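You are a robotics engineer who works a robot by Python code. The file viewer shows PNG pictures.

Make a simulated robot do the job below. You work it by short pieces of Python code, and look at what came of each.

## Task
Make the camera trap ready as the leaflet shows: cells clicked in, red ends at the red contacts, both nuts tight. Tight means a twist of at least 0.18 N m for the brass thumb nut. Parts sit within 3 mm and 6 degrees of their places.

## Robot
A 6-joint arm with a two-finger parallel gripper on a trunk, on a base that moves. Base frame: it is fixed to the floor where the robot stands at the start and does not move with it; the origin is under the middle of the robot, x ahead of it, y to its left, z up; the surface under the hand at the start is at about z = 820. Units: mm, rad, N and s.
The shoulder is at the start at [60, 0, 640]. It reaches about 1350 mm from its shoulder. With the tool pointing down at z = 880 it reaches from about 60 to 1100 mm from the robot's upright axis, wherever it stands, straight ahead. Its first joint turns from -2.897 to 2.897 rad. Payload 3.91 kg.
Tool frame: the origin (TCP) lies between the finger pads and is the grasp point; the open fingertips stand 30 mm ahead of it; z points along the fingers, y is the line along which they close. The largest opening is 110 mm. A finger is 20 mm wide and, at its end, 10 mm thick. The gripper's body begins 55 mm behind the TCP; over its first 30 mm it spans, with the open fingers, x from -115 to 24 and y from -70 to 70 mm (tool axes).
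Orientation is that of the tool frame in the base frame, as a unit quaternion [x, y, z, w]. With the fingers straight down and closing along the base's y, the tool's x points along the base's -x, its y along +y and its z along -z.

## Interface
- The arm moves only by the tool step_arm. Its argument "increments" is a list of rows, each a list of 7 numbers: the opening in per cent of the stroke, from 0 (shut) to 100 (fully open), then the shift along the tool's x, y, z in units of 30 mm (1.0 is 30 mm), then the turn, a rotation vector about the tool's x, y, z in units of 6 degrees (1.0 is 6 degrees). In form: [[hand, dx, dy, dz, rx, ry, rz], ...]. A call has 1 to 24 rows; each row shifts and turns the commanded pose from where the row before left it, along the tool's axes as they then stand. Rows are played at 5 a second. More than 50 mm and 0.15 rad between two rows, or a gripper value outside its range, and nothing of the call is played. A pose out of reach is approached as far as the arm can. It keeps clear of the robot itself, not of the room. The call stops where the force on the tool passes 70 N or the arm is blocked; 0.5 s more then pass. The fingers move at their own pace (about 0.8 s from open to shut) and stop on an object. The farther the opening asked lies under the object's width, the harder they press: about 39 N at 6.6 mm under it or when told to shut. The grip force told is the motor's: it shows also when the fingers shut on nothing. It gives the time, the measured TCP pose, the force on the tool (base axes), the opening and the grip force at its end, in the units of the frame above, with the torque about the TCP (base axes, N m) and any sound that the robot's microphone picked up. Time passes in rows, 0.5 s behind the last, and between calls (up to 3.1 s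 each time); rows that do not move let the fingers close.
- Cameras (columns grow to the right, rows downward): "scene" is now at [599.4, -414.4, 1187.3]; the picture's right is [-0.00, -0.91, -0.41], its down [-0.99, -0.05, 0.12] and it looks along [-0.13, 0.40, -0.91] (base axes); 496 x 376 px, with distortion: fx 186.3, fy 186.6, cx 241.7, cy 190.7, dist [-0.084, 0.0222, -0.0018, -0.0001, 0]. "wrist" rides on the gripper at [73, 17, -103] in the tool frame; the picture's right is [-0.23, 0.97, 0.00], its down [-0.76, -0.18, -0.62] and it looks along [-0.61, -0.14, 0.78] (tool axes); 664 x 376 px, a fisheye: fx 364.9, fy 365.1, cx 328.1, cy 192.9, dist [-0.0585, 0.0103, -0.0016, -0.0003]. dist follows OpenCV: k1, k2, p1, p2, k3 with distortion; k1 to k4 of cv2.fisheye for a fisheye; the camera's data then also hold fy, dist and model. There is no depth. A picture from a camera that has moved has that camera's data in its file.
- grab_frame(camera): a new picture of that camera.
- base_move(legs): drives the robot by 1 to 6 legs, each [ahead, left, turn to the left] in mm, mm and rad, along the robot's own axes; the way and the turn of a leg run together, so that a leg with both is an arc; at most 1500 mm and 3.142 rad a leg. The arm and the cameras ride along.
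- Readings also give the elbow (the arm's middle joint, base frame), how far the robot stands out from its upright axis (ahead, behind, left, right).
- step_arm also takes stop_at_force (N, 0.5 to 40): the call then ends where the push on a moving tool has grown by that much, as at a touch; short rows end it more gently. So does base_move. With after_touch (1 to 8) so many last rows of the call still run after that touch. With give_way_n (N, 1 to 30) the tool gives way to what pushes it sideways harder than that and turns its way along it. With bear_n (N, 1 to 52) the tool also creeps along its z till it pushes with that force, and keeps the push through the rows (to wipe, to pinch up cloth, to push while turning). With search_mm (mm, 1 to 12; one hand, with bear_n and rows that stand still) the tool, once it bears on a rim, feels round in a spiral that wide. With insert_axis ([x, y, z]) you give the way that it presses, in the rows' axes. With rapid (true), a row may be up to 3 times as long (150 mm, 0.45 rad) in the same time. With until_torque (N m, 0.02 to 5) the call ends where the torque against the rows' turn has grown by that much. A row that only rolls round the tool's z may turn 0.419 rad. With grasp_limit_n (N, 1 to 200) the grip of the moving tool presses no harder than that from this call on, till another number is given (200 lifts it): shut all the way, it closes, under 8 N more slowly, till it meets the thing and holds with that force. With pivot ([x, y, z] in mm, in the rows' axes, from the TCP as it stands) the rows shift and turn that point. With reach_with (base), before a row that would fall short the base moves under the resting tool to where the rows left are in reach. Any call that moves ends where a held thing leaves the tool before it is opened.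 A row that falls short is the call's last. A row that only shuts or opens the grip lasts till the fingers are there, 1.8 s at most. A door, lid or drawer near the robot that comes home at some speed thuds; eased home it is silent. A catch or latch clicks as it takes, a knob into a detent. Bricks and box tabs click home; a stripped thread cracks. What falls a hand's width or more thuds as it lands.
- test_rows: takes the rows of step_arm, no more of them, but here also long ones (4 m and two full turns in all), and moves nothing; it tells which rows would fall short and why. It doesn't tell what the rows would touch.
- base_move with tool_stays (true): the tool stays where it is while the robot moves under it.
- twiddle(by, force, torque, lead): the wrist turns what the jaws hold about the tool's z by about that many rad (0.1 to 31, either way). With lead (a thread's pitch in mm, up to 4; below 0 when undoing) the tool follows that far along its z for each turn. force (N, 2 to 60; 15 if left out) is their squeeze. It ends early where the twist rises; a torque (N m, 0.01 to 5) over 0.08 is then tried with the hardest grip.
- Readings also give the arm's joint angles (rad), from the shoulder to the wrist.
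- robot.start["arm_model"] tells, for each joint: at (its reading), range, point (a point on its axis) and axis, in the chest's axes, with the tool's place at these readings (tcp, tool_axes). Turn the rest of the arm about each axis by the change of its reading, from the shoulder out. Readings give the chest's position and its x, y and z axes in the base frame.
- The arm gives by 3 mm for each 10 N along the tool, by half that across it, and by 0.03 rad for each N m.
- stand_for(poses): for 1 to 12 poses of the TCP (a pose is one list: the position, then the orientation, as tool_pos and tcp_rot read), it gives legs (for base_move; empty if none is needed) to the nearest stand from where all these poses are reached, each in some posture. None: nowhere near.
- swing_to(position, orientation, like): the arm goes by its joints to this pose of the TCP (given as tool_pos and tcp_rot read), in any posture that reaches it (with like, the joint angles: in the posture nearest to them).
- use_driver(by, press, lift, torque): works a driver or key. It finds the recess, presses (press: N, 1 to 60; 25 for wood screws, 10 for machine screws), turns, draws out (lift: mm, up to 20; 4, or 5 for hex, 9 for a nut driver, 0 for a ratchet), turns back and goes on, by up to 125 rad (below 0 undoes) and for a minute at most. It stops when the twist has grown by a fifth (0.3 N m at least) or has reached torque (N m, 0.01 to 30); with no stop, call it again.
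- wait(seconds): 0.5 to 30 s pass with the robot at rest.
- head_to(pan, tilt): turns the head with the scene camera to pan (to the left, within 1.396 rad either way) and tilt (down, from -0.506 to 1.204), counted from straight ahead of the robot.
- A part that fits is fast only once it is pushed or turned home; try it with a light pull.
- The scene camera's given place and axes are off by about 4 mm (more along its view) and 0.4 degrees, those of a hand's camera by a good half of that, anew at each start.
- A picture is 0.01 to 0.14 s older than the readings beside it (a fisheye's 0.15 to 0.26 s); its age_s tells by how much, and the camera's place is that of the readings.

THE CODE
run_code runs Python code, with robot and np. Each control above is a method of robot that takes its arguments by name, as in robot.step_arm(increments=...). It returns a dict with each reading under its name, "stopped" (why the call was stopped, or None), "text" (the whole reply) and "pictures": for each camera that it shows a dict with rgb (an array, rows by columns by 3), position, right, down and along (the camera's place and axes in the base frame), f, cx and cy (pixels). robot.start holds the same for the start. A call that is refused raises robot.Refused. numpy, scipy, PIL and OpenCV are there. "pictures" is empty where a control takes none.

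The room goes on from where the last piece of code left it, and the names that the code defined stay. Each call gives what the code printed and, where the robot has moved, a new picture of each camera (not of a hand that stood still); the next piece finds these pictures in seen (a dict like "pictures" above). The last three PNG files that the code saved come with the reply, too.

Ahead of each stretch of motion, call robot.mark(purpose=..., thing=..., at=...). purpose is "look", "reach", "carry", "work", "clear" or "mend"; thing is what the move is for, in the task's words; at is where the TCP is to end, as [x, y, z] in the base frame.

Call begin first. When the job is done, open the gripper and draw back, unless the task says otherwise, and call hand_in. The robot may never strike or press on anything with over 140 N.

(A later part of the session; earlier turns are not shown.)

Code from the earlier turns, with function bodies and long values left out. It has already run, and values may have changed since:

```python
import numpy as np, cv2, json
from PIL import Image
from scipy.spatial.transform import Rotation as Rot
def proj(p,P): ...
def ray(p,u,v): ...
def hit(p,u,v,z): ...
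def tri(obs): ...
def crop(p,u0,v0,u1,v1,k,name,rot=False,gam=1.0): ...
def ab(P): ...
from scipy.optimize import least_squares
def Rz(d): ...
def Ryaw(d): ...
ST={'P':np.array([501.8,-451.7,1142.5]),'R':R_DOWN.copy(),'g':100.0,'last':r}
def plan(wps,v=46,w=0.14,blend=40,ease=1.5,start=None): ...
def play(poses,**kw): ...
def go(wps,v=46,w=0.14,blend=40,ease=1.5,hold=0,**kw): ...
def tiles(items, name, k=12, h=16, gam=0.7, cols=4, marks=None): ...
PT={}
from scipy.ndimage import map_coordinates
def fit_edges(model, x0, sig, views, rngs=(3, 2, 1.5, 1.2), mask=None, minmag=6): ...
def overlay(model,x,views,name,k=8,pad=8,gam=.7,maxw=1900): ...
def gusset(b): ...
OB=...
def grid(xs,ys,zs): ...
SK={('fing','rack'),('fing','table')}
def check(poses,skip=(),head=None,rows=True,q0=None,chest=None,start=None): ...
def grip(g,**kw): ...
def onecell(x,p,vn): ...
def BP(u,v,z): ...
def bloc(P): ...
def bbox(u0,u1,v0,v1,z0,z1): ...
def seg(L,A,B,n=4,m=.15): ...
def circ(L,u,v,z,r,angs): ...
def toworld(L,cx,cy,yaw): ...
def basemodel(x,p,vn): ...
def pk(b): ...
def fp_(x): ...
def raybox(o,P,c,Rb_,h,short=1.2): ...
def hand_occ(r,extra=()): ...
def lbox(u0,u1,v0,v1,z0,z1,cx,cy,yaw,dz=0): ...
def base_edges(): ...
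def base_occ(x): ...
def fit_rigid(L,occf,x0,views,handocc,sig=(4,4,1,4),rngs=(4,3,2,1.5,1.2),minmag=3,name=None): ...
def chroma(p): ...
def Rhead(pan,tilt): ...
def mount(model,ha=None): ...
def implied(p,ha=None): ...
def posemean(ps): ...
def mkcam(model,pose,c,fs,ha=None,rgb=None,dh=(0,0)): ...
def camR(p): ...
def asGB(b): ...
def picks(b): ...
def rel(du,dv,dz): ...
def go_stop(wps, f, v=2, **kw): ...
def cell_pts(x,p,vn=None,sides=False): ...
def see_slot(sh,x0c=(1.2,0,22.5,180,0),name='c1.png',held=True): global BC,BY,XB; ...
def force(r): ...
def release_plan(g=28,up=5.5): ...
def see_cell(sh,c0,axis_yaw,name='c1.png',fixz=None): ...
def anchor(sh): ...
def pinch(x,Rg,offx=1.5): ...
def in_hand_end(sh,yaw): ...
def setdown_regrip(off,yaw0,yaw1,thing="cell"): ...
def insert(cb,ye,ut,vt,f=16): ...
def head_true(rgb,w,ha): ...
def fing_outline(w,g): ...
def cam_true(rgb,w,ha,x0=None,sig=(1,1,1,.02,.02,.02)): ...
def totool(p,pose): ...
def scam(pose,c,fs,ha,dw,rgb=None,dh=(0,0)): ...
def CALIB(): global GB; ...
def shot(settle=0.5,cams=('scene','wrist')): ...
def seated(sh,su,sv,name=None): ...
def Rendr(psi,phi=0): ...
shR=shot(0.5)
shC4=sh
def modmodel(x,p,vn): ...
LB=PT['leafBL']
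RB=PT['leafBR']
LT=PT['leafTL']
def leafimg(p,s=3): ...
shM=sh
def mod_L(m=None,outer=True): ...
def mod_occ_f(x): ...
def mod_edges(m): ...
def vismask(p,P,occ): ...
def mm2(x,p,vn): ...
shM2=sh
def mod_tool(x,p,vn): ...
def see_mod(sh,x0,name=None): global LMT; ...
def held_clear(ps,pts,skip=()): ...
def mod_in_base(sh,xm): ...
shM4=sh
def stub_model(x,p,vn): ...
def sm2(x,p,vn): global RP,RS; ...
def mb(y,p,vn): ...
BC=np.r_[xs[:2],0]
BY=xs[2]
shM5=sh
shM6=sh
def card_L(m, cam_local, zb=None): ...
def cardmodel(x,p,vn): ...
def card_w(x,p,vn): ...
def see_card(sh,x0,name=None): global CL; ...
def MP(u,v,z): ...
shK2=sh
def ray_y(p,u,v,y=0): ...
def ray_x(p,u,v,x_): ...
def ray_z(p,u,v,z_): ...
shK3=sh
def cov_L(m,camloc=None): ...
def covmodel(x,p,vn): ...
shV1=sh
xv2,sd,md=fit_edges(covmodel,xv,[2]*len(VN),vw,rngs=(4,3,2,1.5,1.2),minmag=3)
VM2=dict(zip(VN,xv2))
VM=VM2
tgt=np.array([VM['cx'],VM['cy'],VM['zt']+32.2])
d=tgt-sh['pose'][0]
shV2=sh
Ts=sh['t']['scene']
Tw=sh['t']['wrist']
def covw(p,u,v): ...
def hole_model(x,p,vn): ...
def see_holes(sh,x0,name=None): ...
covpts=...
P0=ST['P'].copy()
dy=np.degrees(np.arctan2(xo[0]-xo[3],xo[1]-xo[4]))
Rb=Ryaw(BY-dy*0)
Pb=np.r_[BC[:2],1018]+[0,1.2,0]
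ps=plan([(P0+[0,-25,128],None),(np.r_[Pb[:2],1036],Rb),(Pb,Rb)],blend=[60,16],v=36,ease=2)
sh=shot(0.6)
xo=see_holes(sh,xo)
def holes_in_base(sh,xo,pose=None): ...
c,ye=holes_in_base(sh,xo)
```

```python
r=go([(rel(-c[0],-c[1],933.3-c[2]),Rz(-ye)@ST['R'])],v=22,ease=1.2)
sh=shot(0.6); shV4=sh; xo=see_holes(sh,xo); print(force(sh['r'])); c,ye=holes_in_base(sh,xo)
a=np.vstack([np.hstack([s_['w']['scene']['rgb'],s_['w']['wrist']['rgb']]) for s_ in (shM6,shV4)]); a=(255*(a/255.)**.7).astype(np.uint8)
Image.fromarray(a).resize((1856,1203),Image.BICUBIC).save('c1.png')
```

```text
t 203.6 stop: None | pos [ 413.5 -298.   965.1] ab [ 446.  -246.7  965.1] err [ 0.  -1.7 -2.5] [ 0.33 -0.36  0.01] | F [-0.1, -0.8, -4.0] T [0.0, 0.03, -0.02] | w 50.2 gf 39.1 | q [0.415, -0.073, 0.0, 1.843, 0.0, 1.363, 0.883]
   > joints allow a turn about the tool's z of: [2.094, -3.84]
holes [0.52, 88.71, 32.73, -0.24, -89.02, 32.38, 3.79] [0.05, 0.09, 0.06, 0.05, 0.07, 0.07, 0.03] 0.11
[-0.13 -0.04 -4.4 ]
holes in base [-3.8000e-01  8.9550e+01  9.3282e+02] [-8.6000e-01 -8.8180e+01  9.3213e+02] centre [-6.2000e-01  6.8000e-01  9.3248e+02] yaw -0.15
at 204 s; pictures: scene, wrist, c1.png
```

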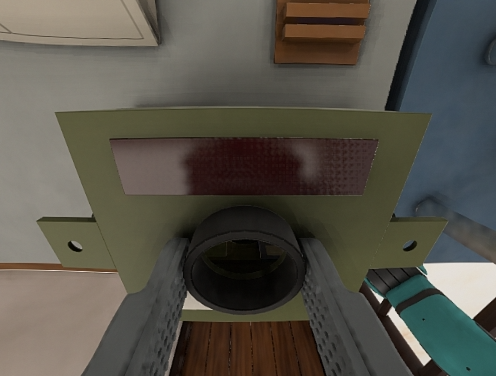

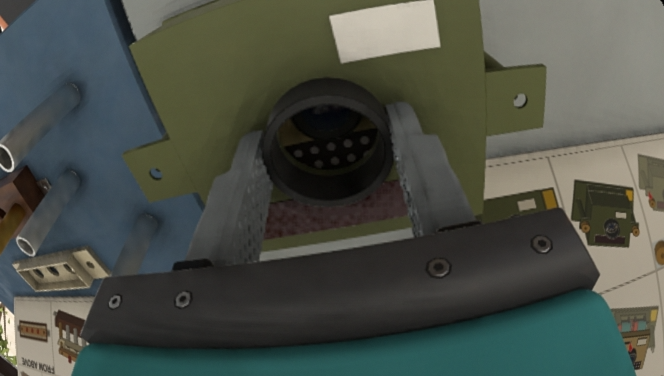

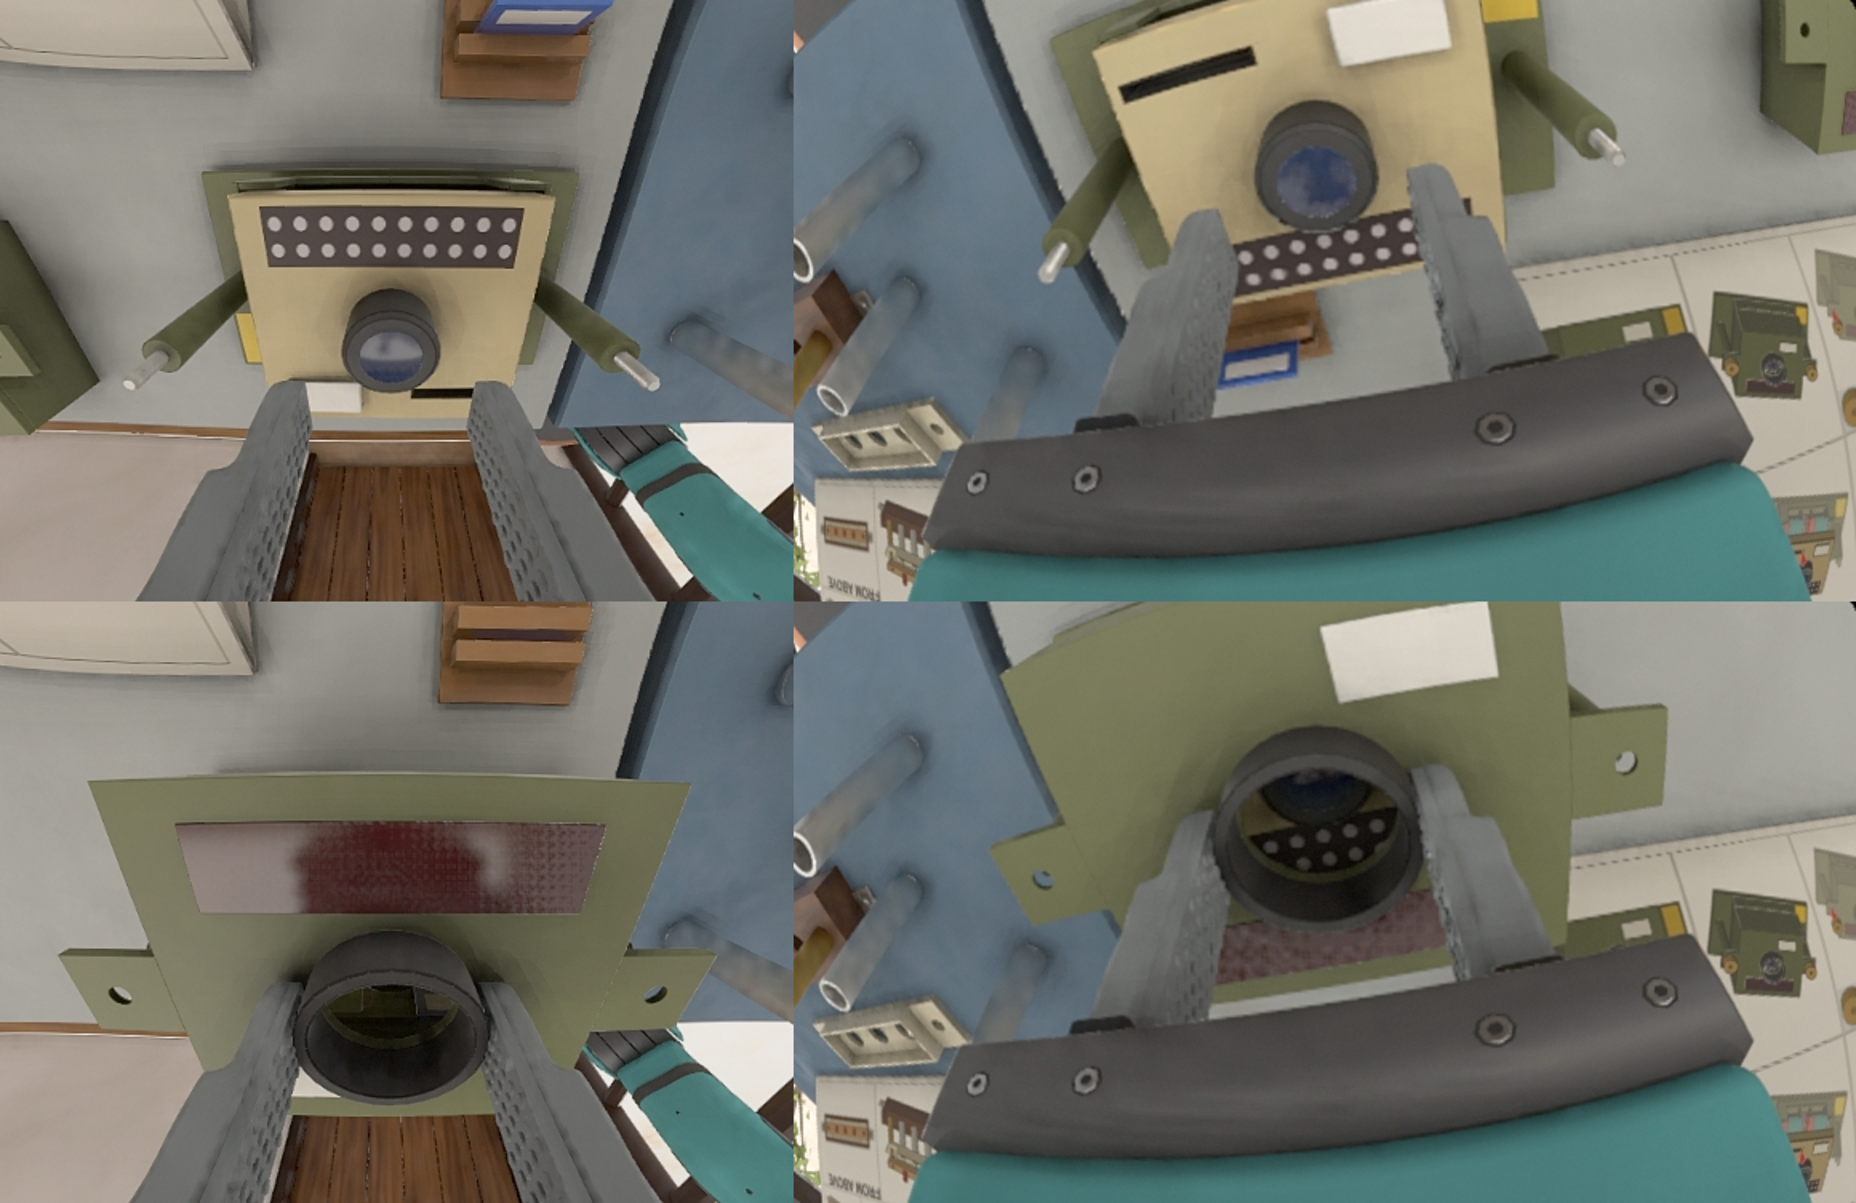

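```python
def lk(pa,pb,uv,guess,h=9):
    ga=cv2.GaussianBlur(cv2.cvtColor(pa['rgb'],cv2.COLOR_RGB2GRAY).astype(np.float32),(0,0),.7); gb=cv2.GaussianBlur(cv2.cvtColor(pb['rgb'],cv2.COLOR_RGB2GRAY).astype(np.float32),(0,0),.7)
    Y,X=np.mgrid[-h:h+1,-h:h+1]; A=map_coordinates(ga,[uv[1]+Y,uv[0]+X],order=3,mode='nearest'); A=(A-A.mean())/A.std()
    def f(d):
        B=map_coordinates(gb,[d[1]+Y,d[0]+X],order=3,mode='nearest'); return ((B-B.mean())/B.std()-A).ravel()
    o=least_squares(f,guess); return o.x,float(np.sqrt(np.mean(o.fun**2)))
nL=np.cross(RB-LB,LT-LB); nL/=np.linalg.norm(nL)
def onleaf(p,u,v):
    r_=ray(p,u,v); o=np.array(p['position']); return o+r_*((LB-o)@nL)/(r_@nL)
F=[('scene',156,43,'L'),('scene',141,35,'L'),('scene',276,61,825),('scene',360,61,825),('scene',285,34,836),('scene',366,34,836),
   ('wrist',586,188,'L'),('wrist',630,190,'L'),('wrist',612,229,'L'),('wrist',585,226,'L'),('wrist',527,205,'L'),('wrist',548,198,'L'),('wrist',550,162,'L'),('wrist',637,150,'L'),('wrist',640,330,'L'),
   ('wrist',25,250,925),('wrist',10,166,925),('wrist',90,264,840),('wrist',50,273,840),('wrist',18,270,840),('wrist',35,333,900),('wrist',20,302,850),
   ('wrist',317,157,885.5),('wrist',334,155,885.5),('wrist',350,150,885.5)]
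def register(sa,sb,F,show=True):
    obs=[]
    for vn,u,v,z in F:
        pa,pb=sa['w'][vn],sb['w'][vn]; X=onleaf(pa,u,v) if z=='L' else hit(pa,u,v,z)
        q,e_=lk(pa,pb,(u,v),proj(pb,X),7 if z==885.5 else 9)
        if e_<.45: obs.append((vn,X,q))
        elif show: print('drop',vn,u,v,round(e_,2))
    P,R=sb['pose']
    def pose(y): return P+y[:3],Rot.from_rotvec(np.radians(y[3:])).as_matrix()@R
    def f(y):
        P_,R_=pose(y); return np.concatenate([(proj(sb['t'][vn],R_.T@(X-P_))-q)/.2 for vn,X,q in obs])
    o=least_squares(f,np.zeros(6),loss='cauchy',f_scale=1.5); sd=np.sqrt(np.diag(np.linalg.inv(o.jac.T@o.jac)))
    print('delta',o.x.round(2),'sd',sd.round(2),'res',(o.fun.reshape(-1,2)*.2).round(1).tolist() if show else '')
    return pose(o.x)
xs,sd,md=fit_edges(sm2,[BC[0],BC[1],BY,0,56.9,59.7,7.8,2.85],[2,2,1,.7,.3,.3,.2,.2],shM6['w'],rngs=(3,2,1.5,1.2),minmag=3); print(xs.round(2),sd.round(2))
BC=np.r_[xs[:2],0]; BY=xs[2]
pz=register(shM6,shV4,F); c,ye=holes_in_base(sh,xo,pz)
tiles([(p,*proj(p,BP(0,s_*88.8,927)),vn) for vn,p in shM6['w'].items() for s_ in (1,-1)]+[(p,*proj(p,pz[1].T@(BP(0,s_*88.8,927)-pz[0])),vn) for vn,p in shV4['t'].items() for s_ in (1,-1)],'c1.png',k=14,h=16,gam=.6)
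```

```text
[ 4.1326e+02 -2.9882e+02 -4.8200e+00  8.0000e-02  5.6170e+01  5.9700e+01
  7.8100e+00  2.9100e+00] [0.03 0.05 0.02 0.69 0.1  0.07 0.04 0.05]
drop wrist 550 162 0.54
delta [ 0.33 -0.06 -0.55 -0.03  0.12  0.02] sd [0.1  0.1  0.13 0.02 0.05 0.02] res [[0.5, 0.2], [0.7, 0.2], [0.8, -0.5], [-0.2, 0.4], [0.3, -0.1], [-2.8, 0.3], [0.5, 0.0], [-0.1, 0.0], [0.0, 0.0], [0.2, -0.0], [-0.3, 0.1], [-0.2, -0.0], [0.0, -0.0], [0.0, 0.1], [-0.1, -0.1], [-0.0, -0.2], [0.0, 0.0], [0.0, 0.1], [0.1, 0.2], [0.1, -0.1], [0.0, 0.1], [0.1, 0.1], [0.2, 0.0], [0.2, 0.2]]
holes in base [2.200e-01 8.955e+01 9.322e+02] [-1.0000e-02 -8.8180e+01  9.3164e+02] centre [1.0000e-01 6.8000e-01 9.3192e+02] yaw -0.07
at 204 s; pictures: c1.png
```

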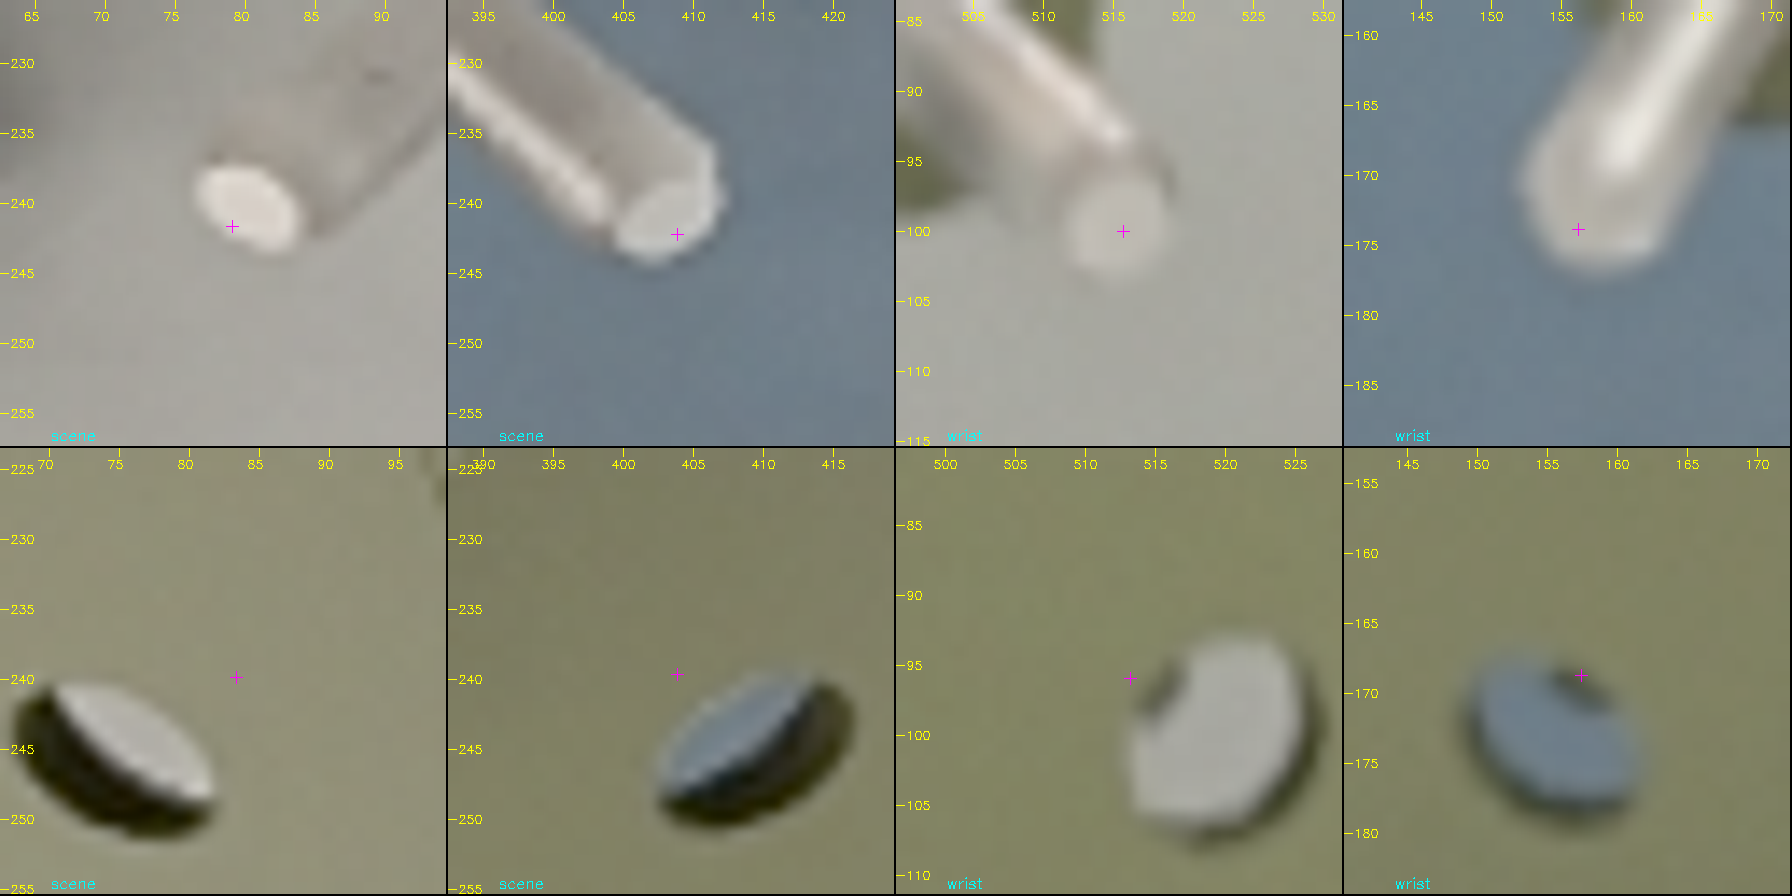

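```python
robot.mark(purpose='carry',thing='cover',at=rel(-c[0],-c[1],-20).round().tolist())
r=go_stop([(rel(-c[0],-c[1],-1.5),None),(rel(-c[0],-c[1],-27),None)],7,v=2.5)
sh=shot(0.6); shV5=sh; xo=see_holes(sh,xo,'c1.png'); print(force(sh['r']),sh['r']['wrist_torque']); c,ye=holes_in_base(sh,xo)
```

```text
t 206.7 stop: stopped in row 10: the force on the tool changed by as much as was asked; the commanded pose now lies on the row's line, as far along as the tool got | pos [ 413.3 -299.5  945.7] ab [ 446.  -248.2  945.7] err [-0.  -2.5 -2.4] [ 0.33 -0.24  0.01] | F [-0.7, 0.2, -4.6] T [0.02, -0.01, -0.02] | w 50.2 gf 39.3 | q [0.417, -0.07, 0.0, 1.873, 0.0, 1.33, 0.881]
   > joints allow a turn about the tool's z of: [2.094, -3.84]
   > stopped in row 10: the force on the tool changed by as much as was asked; the commanded pose now lies on the row's line, as far along as the tool got
holes [0.73, 88.7, 32.13, -0.9, -88.92, 31.68, 3.6] [0.06, 0.07, 0.07, 0.09, 0.14, 0.11, 0.04] 0.34
[-0.12 -0.23 -4.09] [-0.01, -0.02, -0.03]
holes in base [8.0000e-02 8.8660e+01 9.1437e+02] [ 7.3000e-01 -8.8970e+01  9.1421e+02] centre [ 4.0000e-01 -1.6000e-01  9.1429e+02] yaw 0.21
at 207 s; pictures: scene, wrist, c1.png
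```

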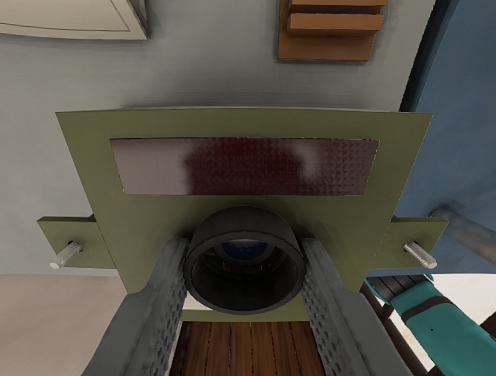

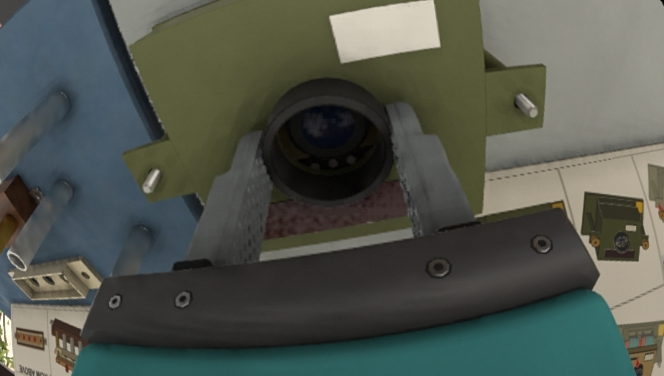

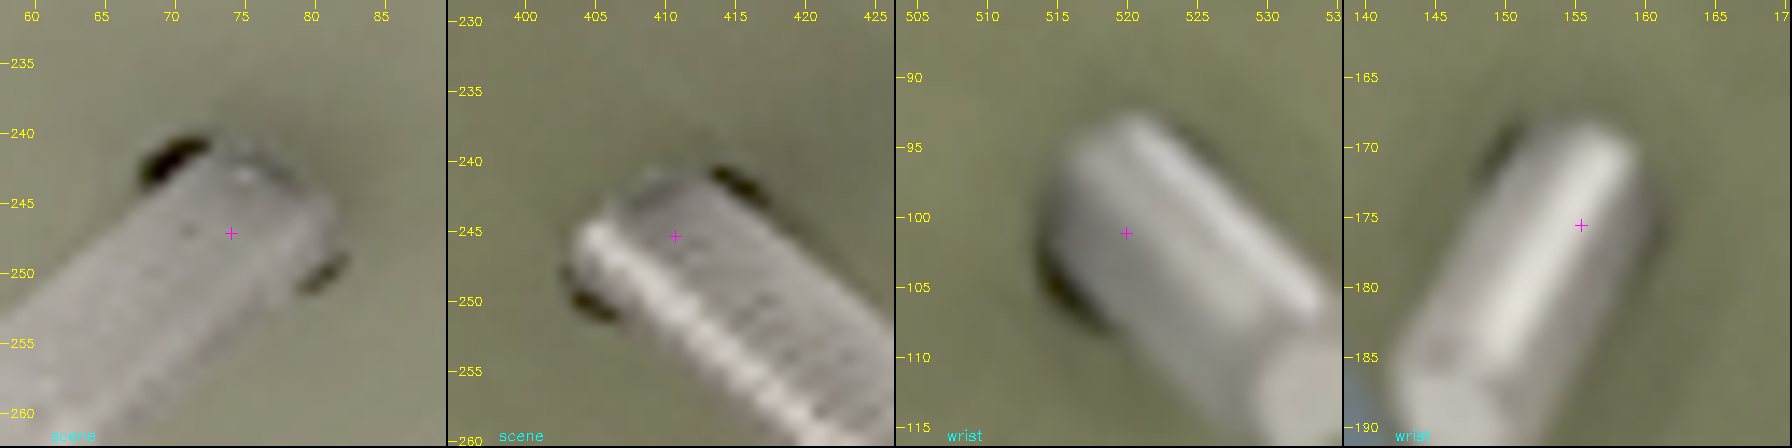

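```python
P0=rel(0,0,-1.6)
r=play([(P0,ST['R'],20)]*3); print(force(r))
robot.mark(purpose='clear',thing='cover',at=(P0+[0,0,45]).round().tolist())
grip(56)
r=go([(P0+[0,0,45],None)],v=30,ease=1)
sh=shot(0.6); shV6=sh
VM['ez']=0; VM['hr']=3.7
Lc=cov_L(VM); keep=np.linalg.norm(np.abs(Lc[:,:2])-[0,VM['pv']],axis=1)>5; Lc=Lc[keep]
def cov_occ(x): return [lbox(-22,22,-22,22,0,16,x[0],x[1],x[2],x[3])]
x,md,nv=fit_rigid(Lc,cov_occ,[BC[0],BC[1],BY,912.8],sh['w'],hand_occ(sh['r']),name='c1.png'); print(x,md,nv); XV=x
tiles([(p,*proj(p,BP(0,s_*88.8,922)),vn) for vn,p in sh['w'].items() for s_ in (1,-1)],'c2.png',k=14,h=16,gam=.6)
```

```text
t 208.2 stop: None | pos [ 412.9 -299.7  945.5] ab [ 445.6 -248.4  945.5] err [-0.4 -2.7 -1. ] [ 0.22 -0.24  0.01] | F [-0.1, -1.1, -1.2] T [0.27, 0.0, 0.09] | w 50.0 gf 38.9 | q [0.415, -0.07, 0.0, 1.873, 0.0, 1.328, 0.883]
   > mean force: [-0.16, -0.55, 0.09]
   > joints allow a turn about the tool's z of: [2.094, -3.84]
[-0.16 -0.55  0.09]
t 209.1 stop: None | pos [ 412.8 -299.9  945.4] ab [ 445.5 -248.7  945.4] err [-0.5 -2.9 -1.1] [ 0.22 -0.24  0.01] | F [-0.9, -1.6, -0.3] T [-0.01, 0.0, 0.03] | w 62.2 gf 0.1 | q [0.417, -0.07, 0.0, 1.874, 0.0, 1.33, 0.881]
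   > mean force: [-0.13, 0.39, -0.77]
   > joints allow a turn about the tool's z of: [2.094, -3.84]
t 210.2 stop: None | pos [ 413.5 -299.1  988.9] ab [ 446.1 -247.8  988.9] err [ 0.2 -2.1 -2.6] [ 0.22 -0.24  0.01] | F [0.3, -0.4, -0.4] T [-0.01, -0.03, 0.01] | w 62.2 gf 0.1 | q [0.417, -0.077, 0.0, 1.801, 0.0, 1.408, 0.881]
   > joints allow a turn about the tool's z of: [2.094, -3.84]
[ 412.56291154 -299.34908822   -4.89823713  912.78926272] 0.22753441539623842 {'scene': 148, 'wrist': 121}
at 211 s; pictures: scene, wrist, c1.png, c2.png
```

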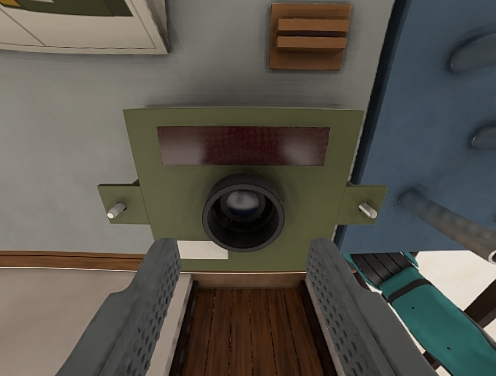

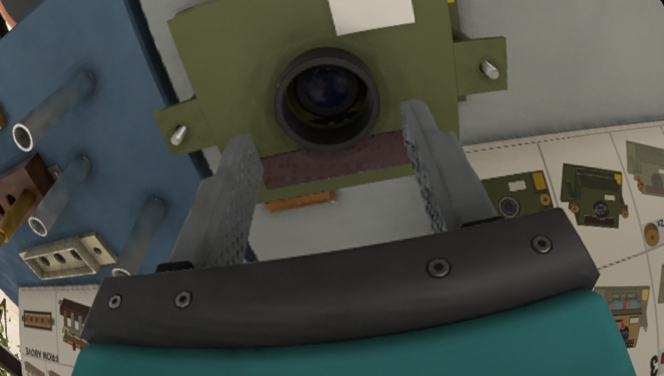

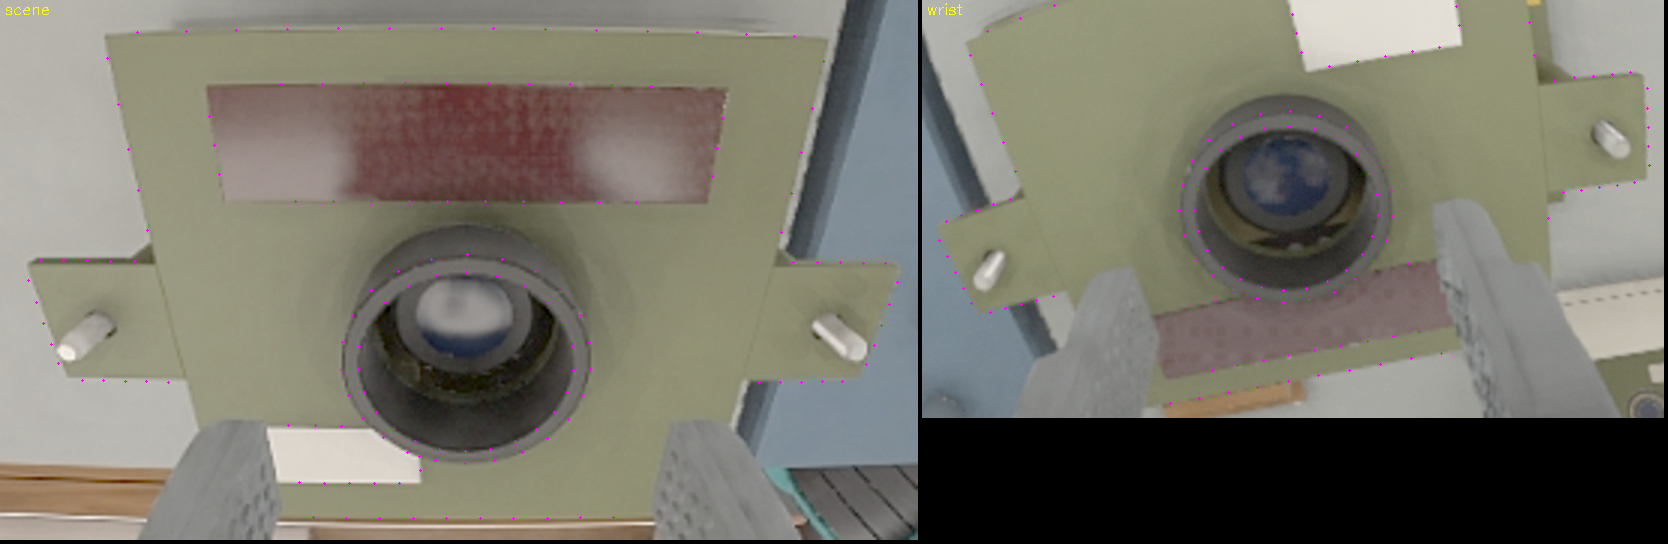

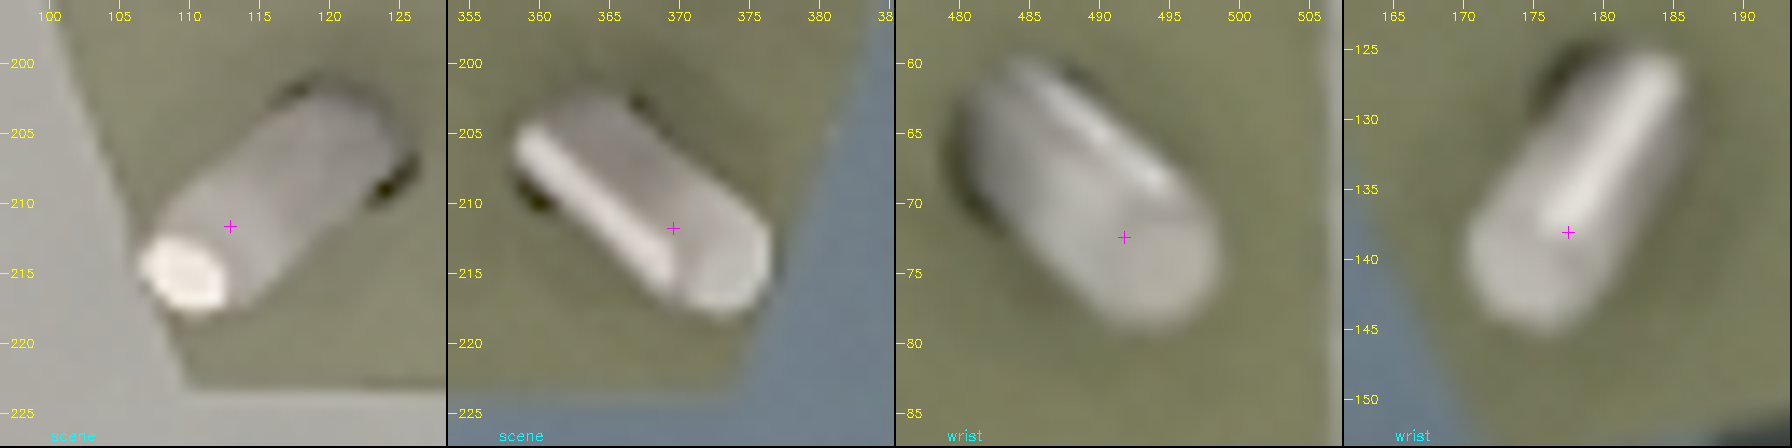

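```python
OB['covOn']=bbox(-65.5,65.5,-71,71,858,913); OB['hoodOn']=bbox(-26,26,-26,26,913,931); OB['earsOn']=bbox(-17,17,-104,104,909,913)
for k in ('mod','lens','card2','cells','cells2','lowF','lowN'): OB.pop(k,None)
itB=[(s_['w'][k],*proj(s_['w'][k],PT['nutB']-[0,0,6]),n_s+k) for n_s,s_ in (('V1',shV1),('V2',shV2)) for k in ('scene','wrist')]
itA=[(s_['w'][k],*proj(s_['w'][k],PT['nutA']-[0,0,6]),n_s+k) for n_s,s_,k in (('M',shM,'scene'),('M',shM,'wrist'),('M2',shM2,'scene'),('R',shR,'scene'))]
tiles(itB+itA,'c1.png',k=7,h=32,gam=.6)
```

```text
at 211 s; pictures: c1.png
```

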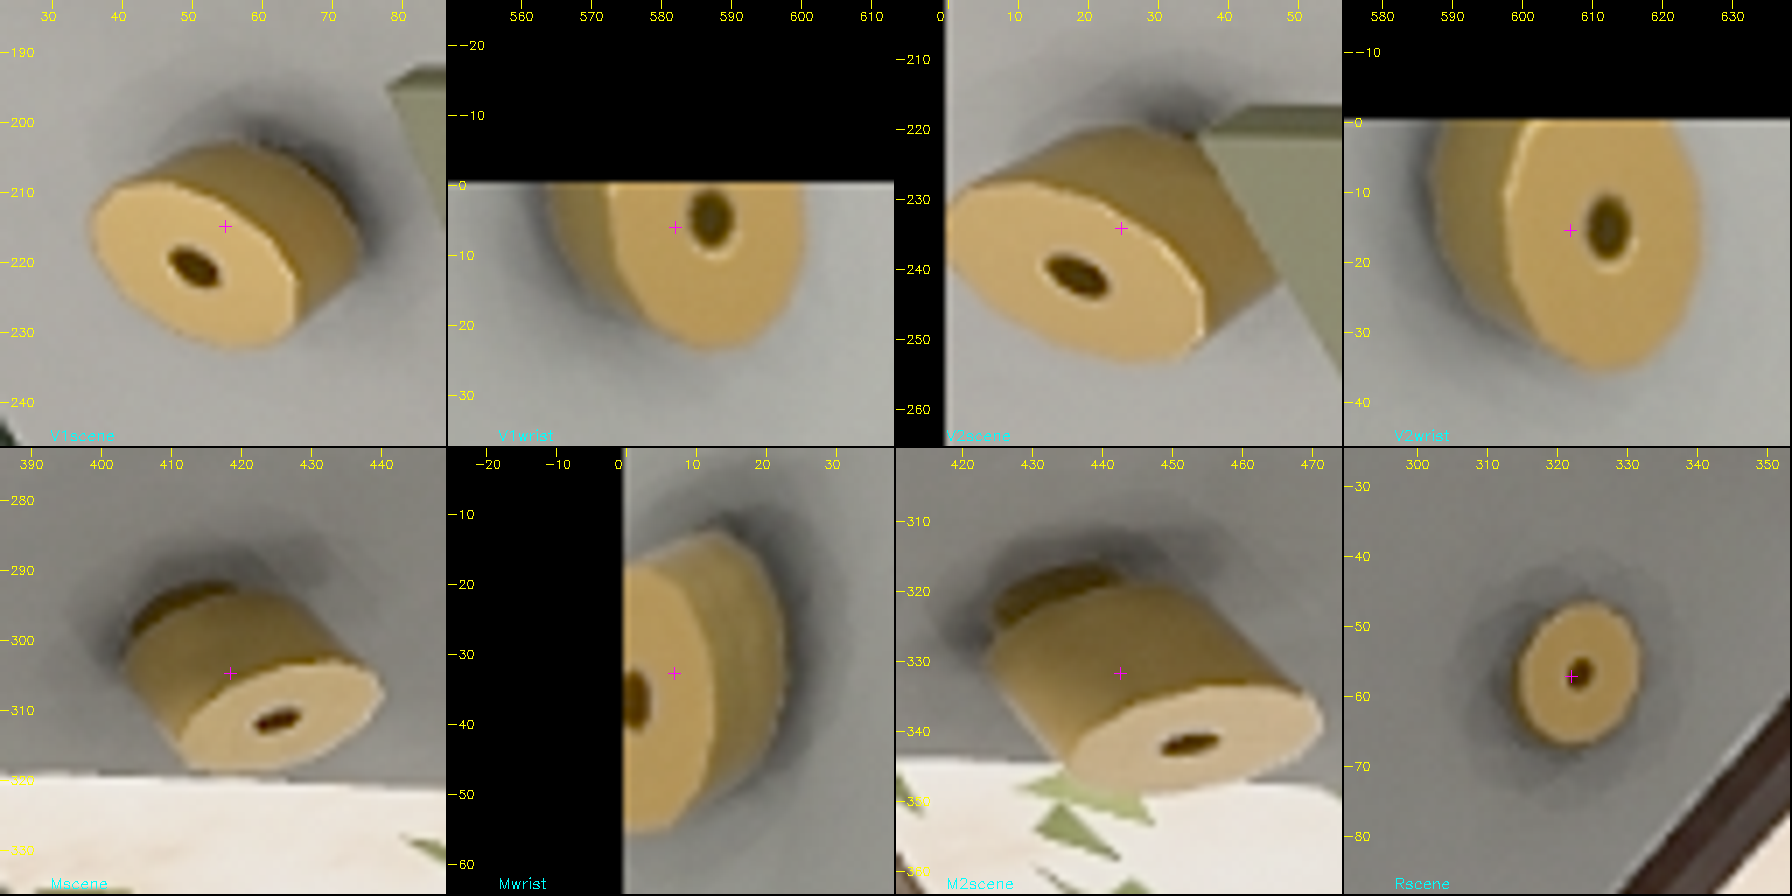

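```python
NB,e_=tri([(shV1['w']['scene'],50.5,221),(shV1['w']['wrist'],587.2,4.7),(shV2['w']['scene'],18.5,241.2),(shV2['w']['wrist'],612.2,15.2)]); print(NB,ab(NB),e_)
NA,e_=tri([(shM['w']['scene'],425.2,311.5),(shM['w']['wrist'],1.2,36.7),(shM2['w']['scene'],452.5,342),(shR['w']['scene'],323.2,56.6)]); print(NA,ab(NA),e_)
def nut_pts(c,R_,rad,h,ph,cam,N=12,top=True):
    # c: top centre, R_: nut axes (z up), polygon with N sides (apothem rad)
    cl=R_.T@(np.array(cam)-c); L=[]; rc=rad/np.cos(np.pi/N)
    for i in range(N):
        a0,a1=np.radians(ph)+(i-.5)*2*np.pi/N,np.radians(ph)+(i+.5)*2*np.pi/N
        A,B=rc*np.array([np.cos(a0),np.sin(a0),0]),rc*np.array([np.cos(a1),np.sin(a1),0])
        seg(L,A,B,3,.2); seg(L,A-[0,0,h],B-[0,0,h],3,.2)
    L=np.array(L); return L[:,:3]@R_.T+c,L[:,3:]@R_.T
def nutfit(N0,views,N,name=None):
    best=None
    for ph in np.arange(0,360/N,360/N/4):
        vis={}
        for vn,p in views.items():
            P,T=nut_pts(N0,np.eye(3),14,10.5,ph,p['position'],N); d=np.array(p['position'])-P; rad_=P-N0; rad_[:,2]=0
            vis[vn]=(P[:,2]>N0[2]-1)|((d*rad_).sum(1)/np.linalg.norm(d,axis=1)/14>.15)
        def model(x,p,vn):
            P,T=nut_pts(x[:3],np.eye(3),x[3],x[4],x[5],p['position'],N); L=[]; circ(L,x[0],x[1],x[2],x[6],np.arange(0,360,30)); L=np.array(L)
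            return np.r_[P[vis[vn]],L[:,:3]],np.r_[T[vis[vn]],L[:,3:]]
        x,sd,md=fit_edges(model,np.r_[N0,14,10.5,ph,2.9],[2,2,2,2,3,10,1],views,rngs=(3,2,1.5,1.2),minmag=4)
        if best is None or md<best[0]:
            best=(md,x,sd)
            if name: overlay(model,x,views,name,k=10)
    print(N,best[1].round(2).tolist(),round(best[0],3)); return best[1]
vB={'V1s':shV1['w']['scene'],'V1w':shV1['w']['wrist'],'V2s':shV2['w']['scene'],'V2w':shV2['w']['wrist']}
vA={'Ms':shM['w']['scene'],'Mw':shM['w']['wrist'],'M2s':shM2['w']['scene'],'Rs':shR['w']['scene']}
for N in (10,14,16,20,24): nutfit(NB,vB,N)
xB=nutfit(NB,vB,12,'c1.png'); xA=nutfit(NA,vA,12,'c2.png')
```

```text
[389.91987382 197.62085878 835.40176695] [363.6 242.6 835.4] [[-0.2, -0.3], [-0.5, 0.3], [-0.2, 0.4], [0.2, -0.6]]
[ 814.43268897 -182.09387401  837.12661153] [830.3 -83.9 837.1] [[-0.6, 0.2], [-0.4, 0.3], [-0.6, -0.4], [-0.1, -0.4]]
10 [390.08, 197.92, 835.07, 13.51, 10.82, -1.03, 3.06] 0.238
14 [390.12, 197.85, 835.07, 13.55, 10.82, 7.79, 3.06] 0.22
16 [390.09, 197.94, 835.02, 13.61, 10.76, 15.17, 3.06] 0.234
20 [390.08, 197.92, 835.05, 13.65, 10.77, 8.5, 3.06] 0.229
24 [390.1, 197.9, 835.04, 13.64, 10.81, 8.89, 3.06] 0.231
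12 [390.12, 197.82, 835.11, 13.54, 10.8, 31.7, 3.05] 0.22
12 [814.51, -182.31, 837.34, 13.85, 10.83, 8.92, 3.01] 0.254
at 211 s; pictures: c1.png, c2.png
```

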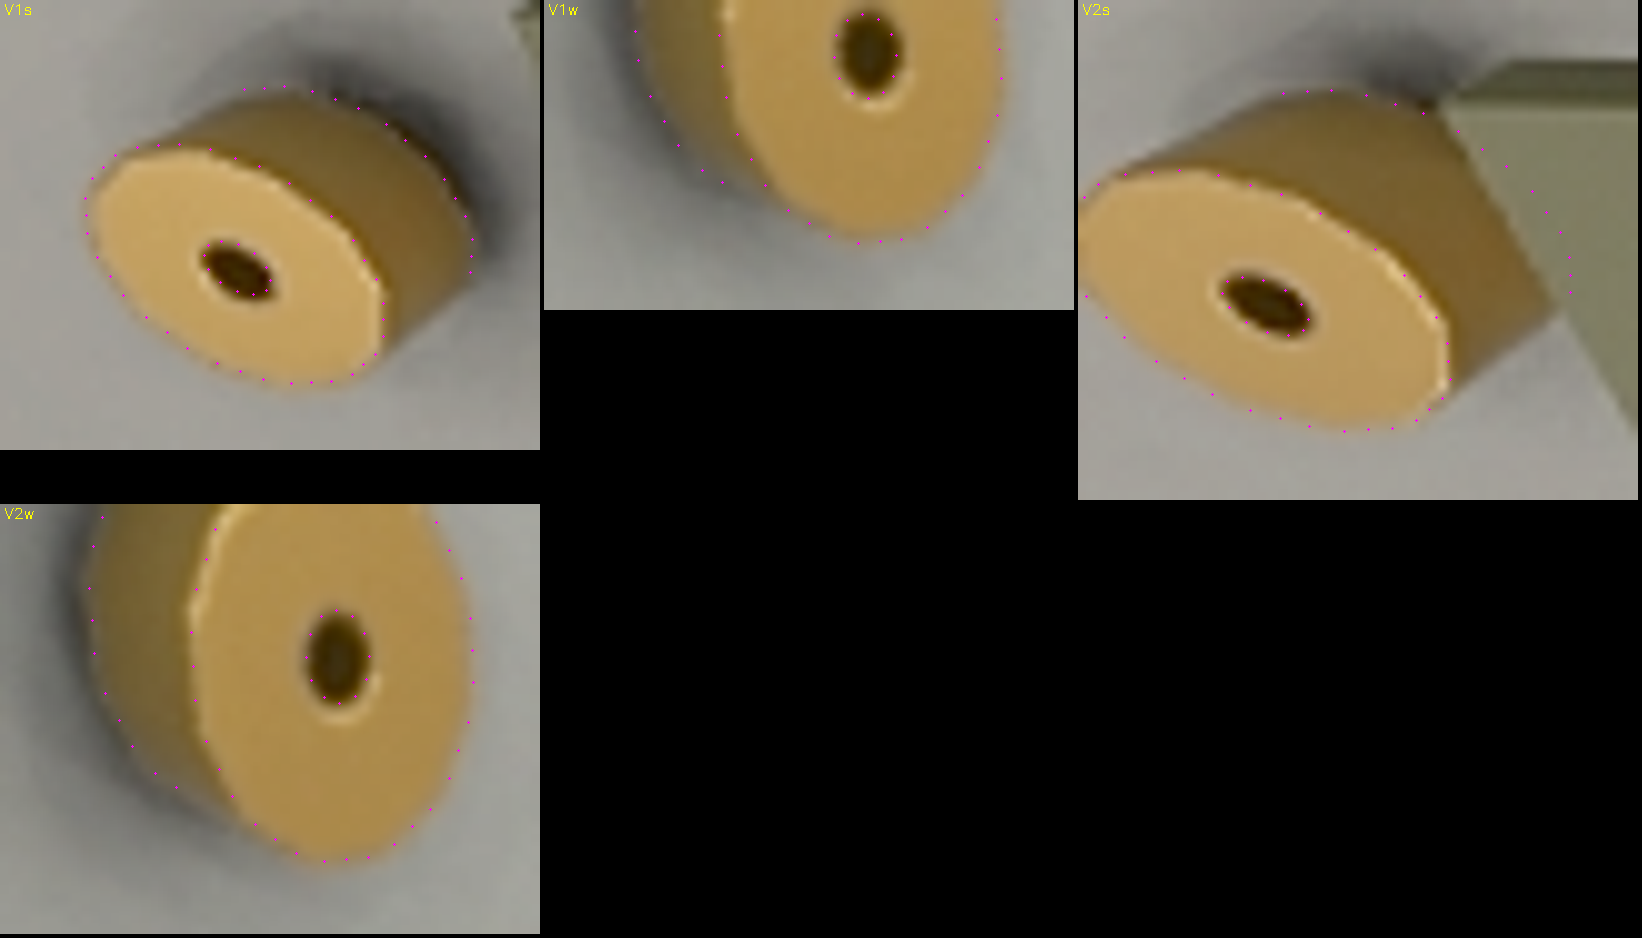

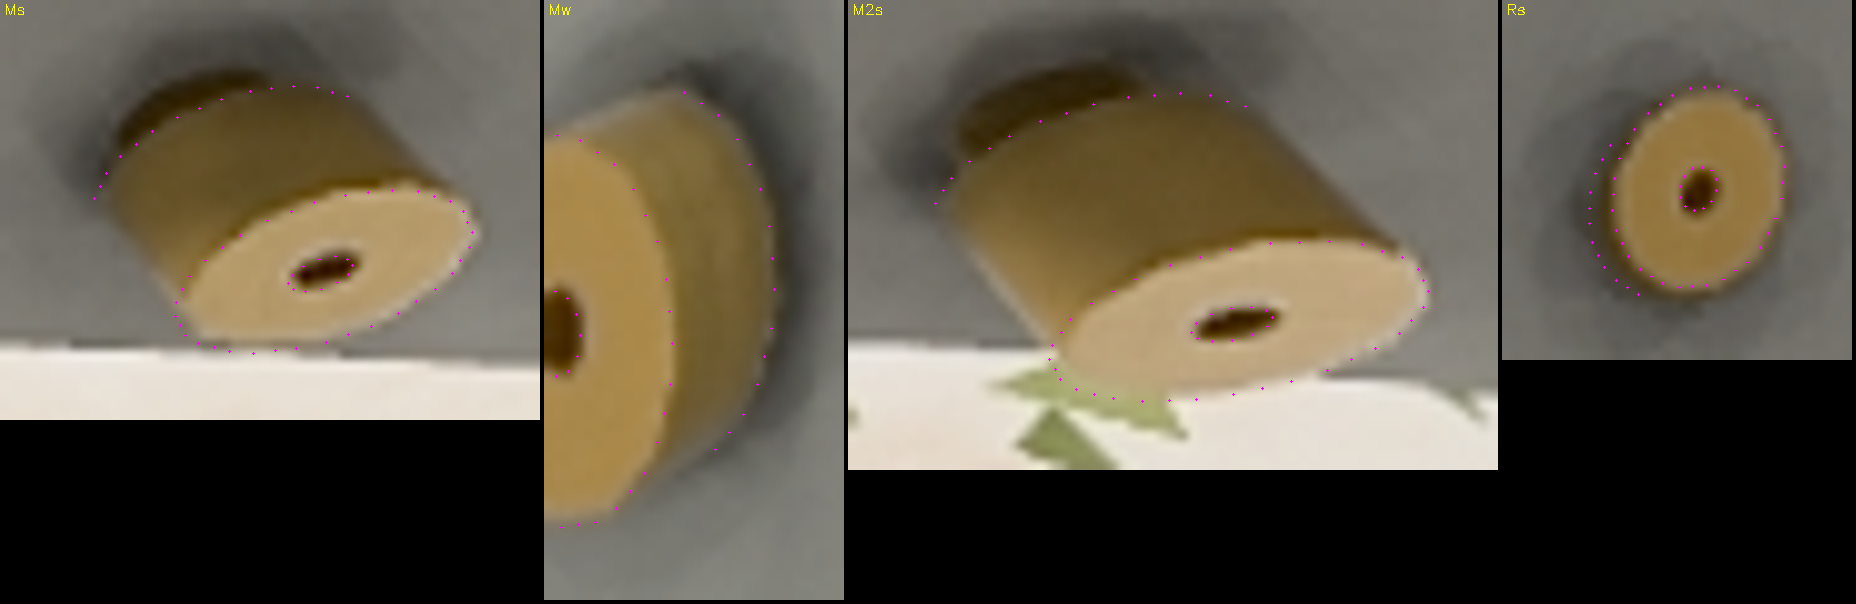

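```python
def unwrap(p,c,z0=906,z1=928,k=30):
    d=np.array(p['position'])-c; a0=np.arctan2(d[1],d[0]); A,Z=np.meshgrid(a0+np.linspace(-1.3,1.3,int(7.5*k)),np.arange(z1,z0,-1/k))
    P=np.stack([c[0]+2.9*np.cos(A),c[1]+2.9*np.sin(A),Z],-1); uv=proj(p,P).astype(np.float32)
    im=cv2.remap(p['rgb'],uv[...,0],uv[...,1],cv2.INTER_CUBIC)
    for z in range(z0,z1+1): cv2.line(im,(0,int((z1-z)*k)),(14 if z%5==0 else 6,int((z1-z)*k)),(255,0,0),1)
    return im
ims=[unwrap(shK3['w']['scene'],BP(0,-88.8,0)),unwrap(shK2['w']['scene'],BP(0,-88.8,0)),unwrap(shM5['w']['scene'],BP(0,-88.8,0)),unwrap(shM4['w']['scene'],BP(0,-88.8,0)),unwrap(shM4['w']['scene'],BP(0,88.8,0)),unwrap(shC4['w']['wrist'],BP(0,-88.8,0))]
Image.fromarray(np.hstack(ims)).save('c1.png')
for im in ims:
    g=im[120:520,60:165].astype(float).mean((1,2)); g=g-cv2.GaussianBlur(g[:,None],(0,0),25)[:,0]; fs=np.linspace(.3,1.6,200); t=np.arange(len(g))/30
    sp=[abs((g*np.hanning(len(g))*np.exp(2j*np.pi*f_*t)).sum()) for f_ in fs]; print(round(1/fs[np.argmax(sp)],2),round(max(sp)))
crop(shK3['w']['scene'],35,110,150,195,10,'c2.png')
```

```text
1.0 402
2.04 202
0.99 1911
1.0 1210
1.0 643
2.51 411
at 211 s; pictures: c1.png, c2.png
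```

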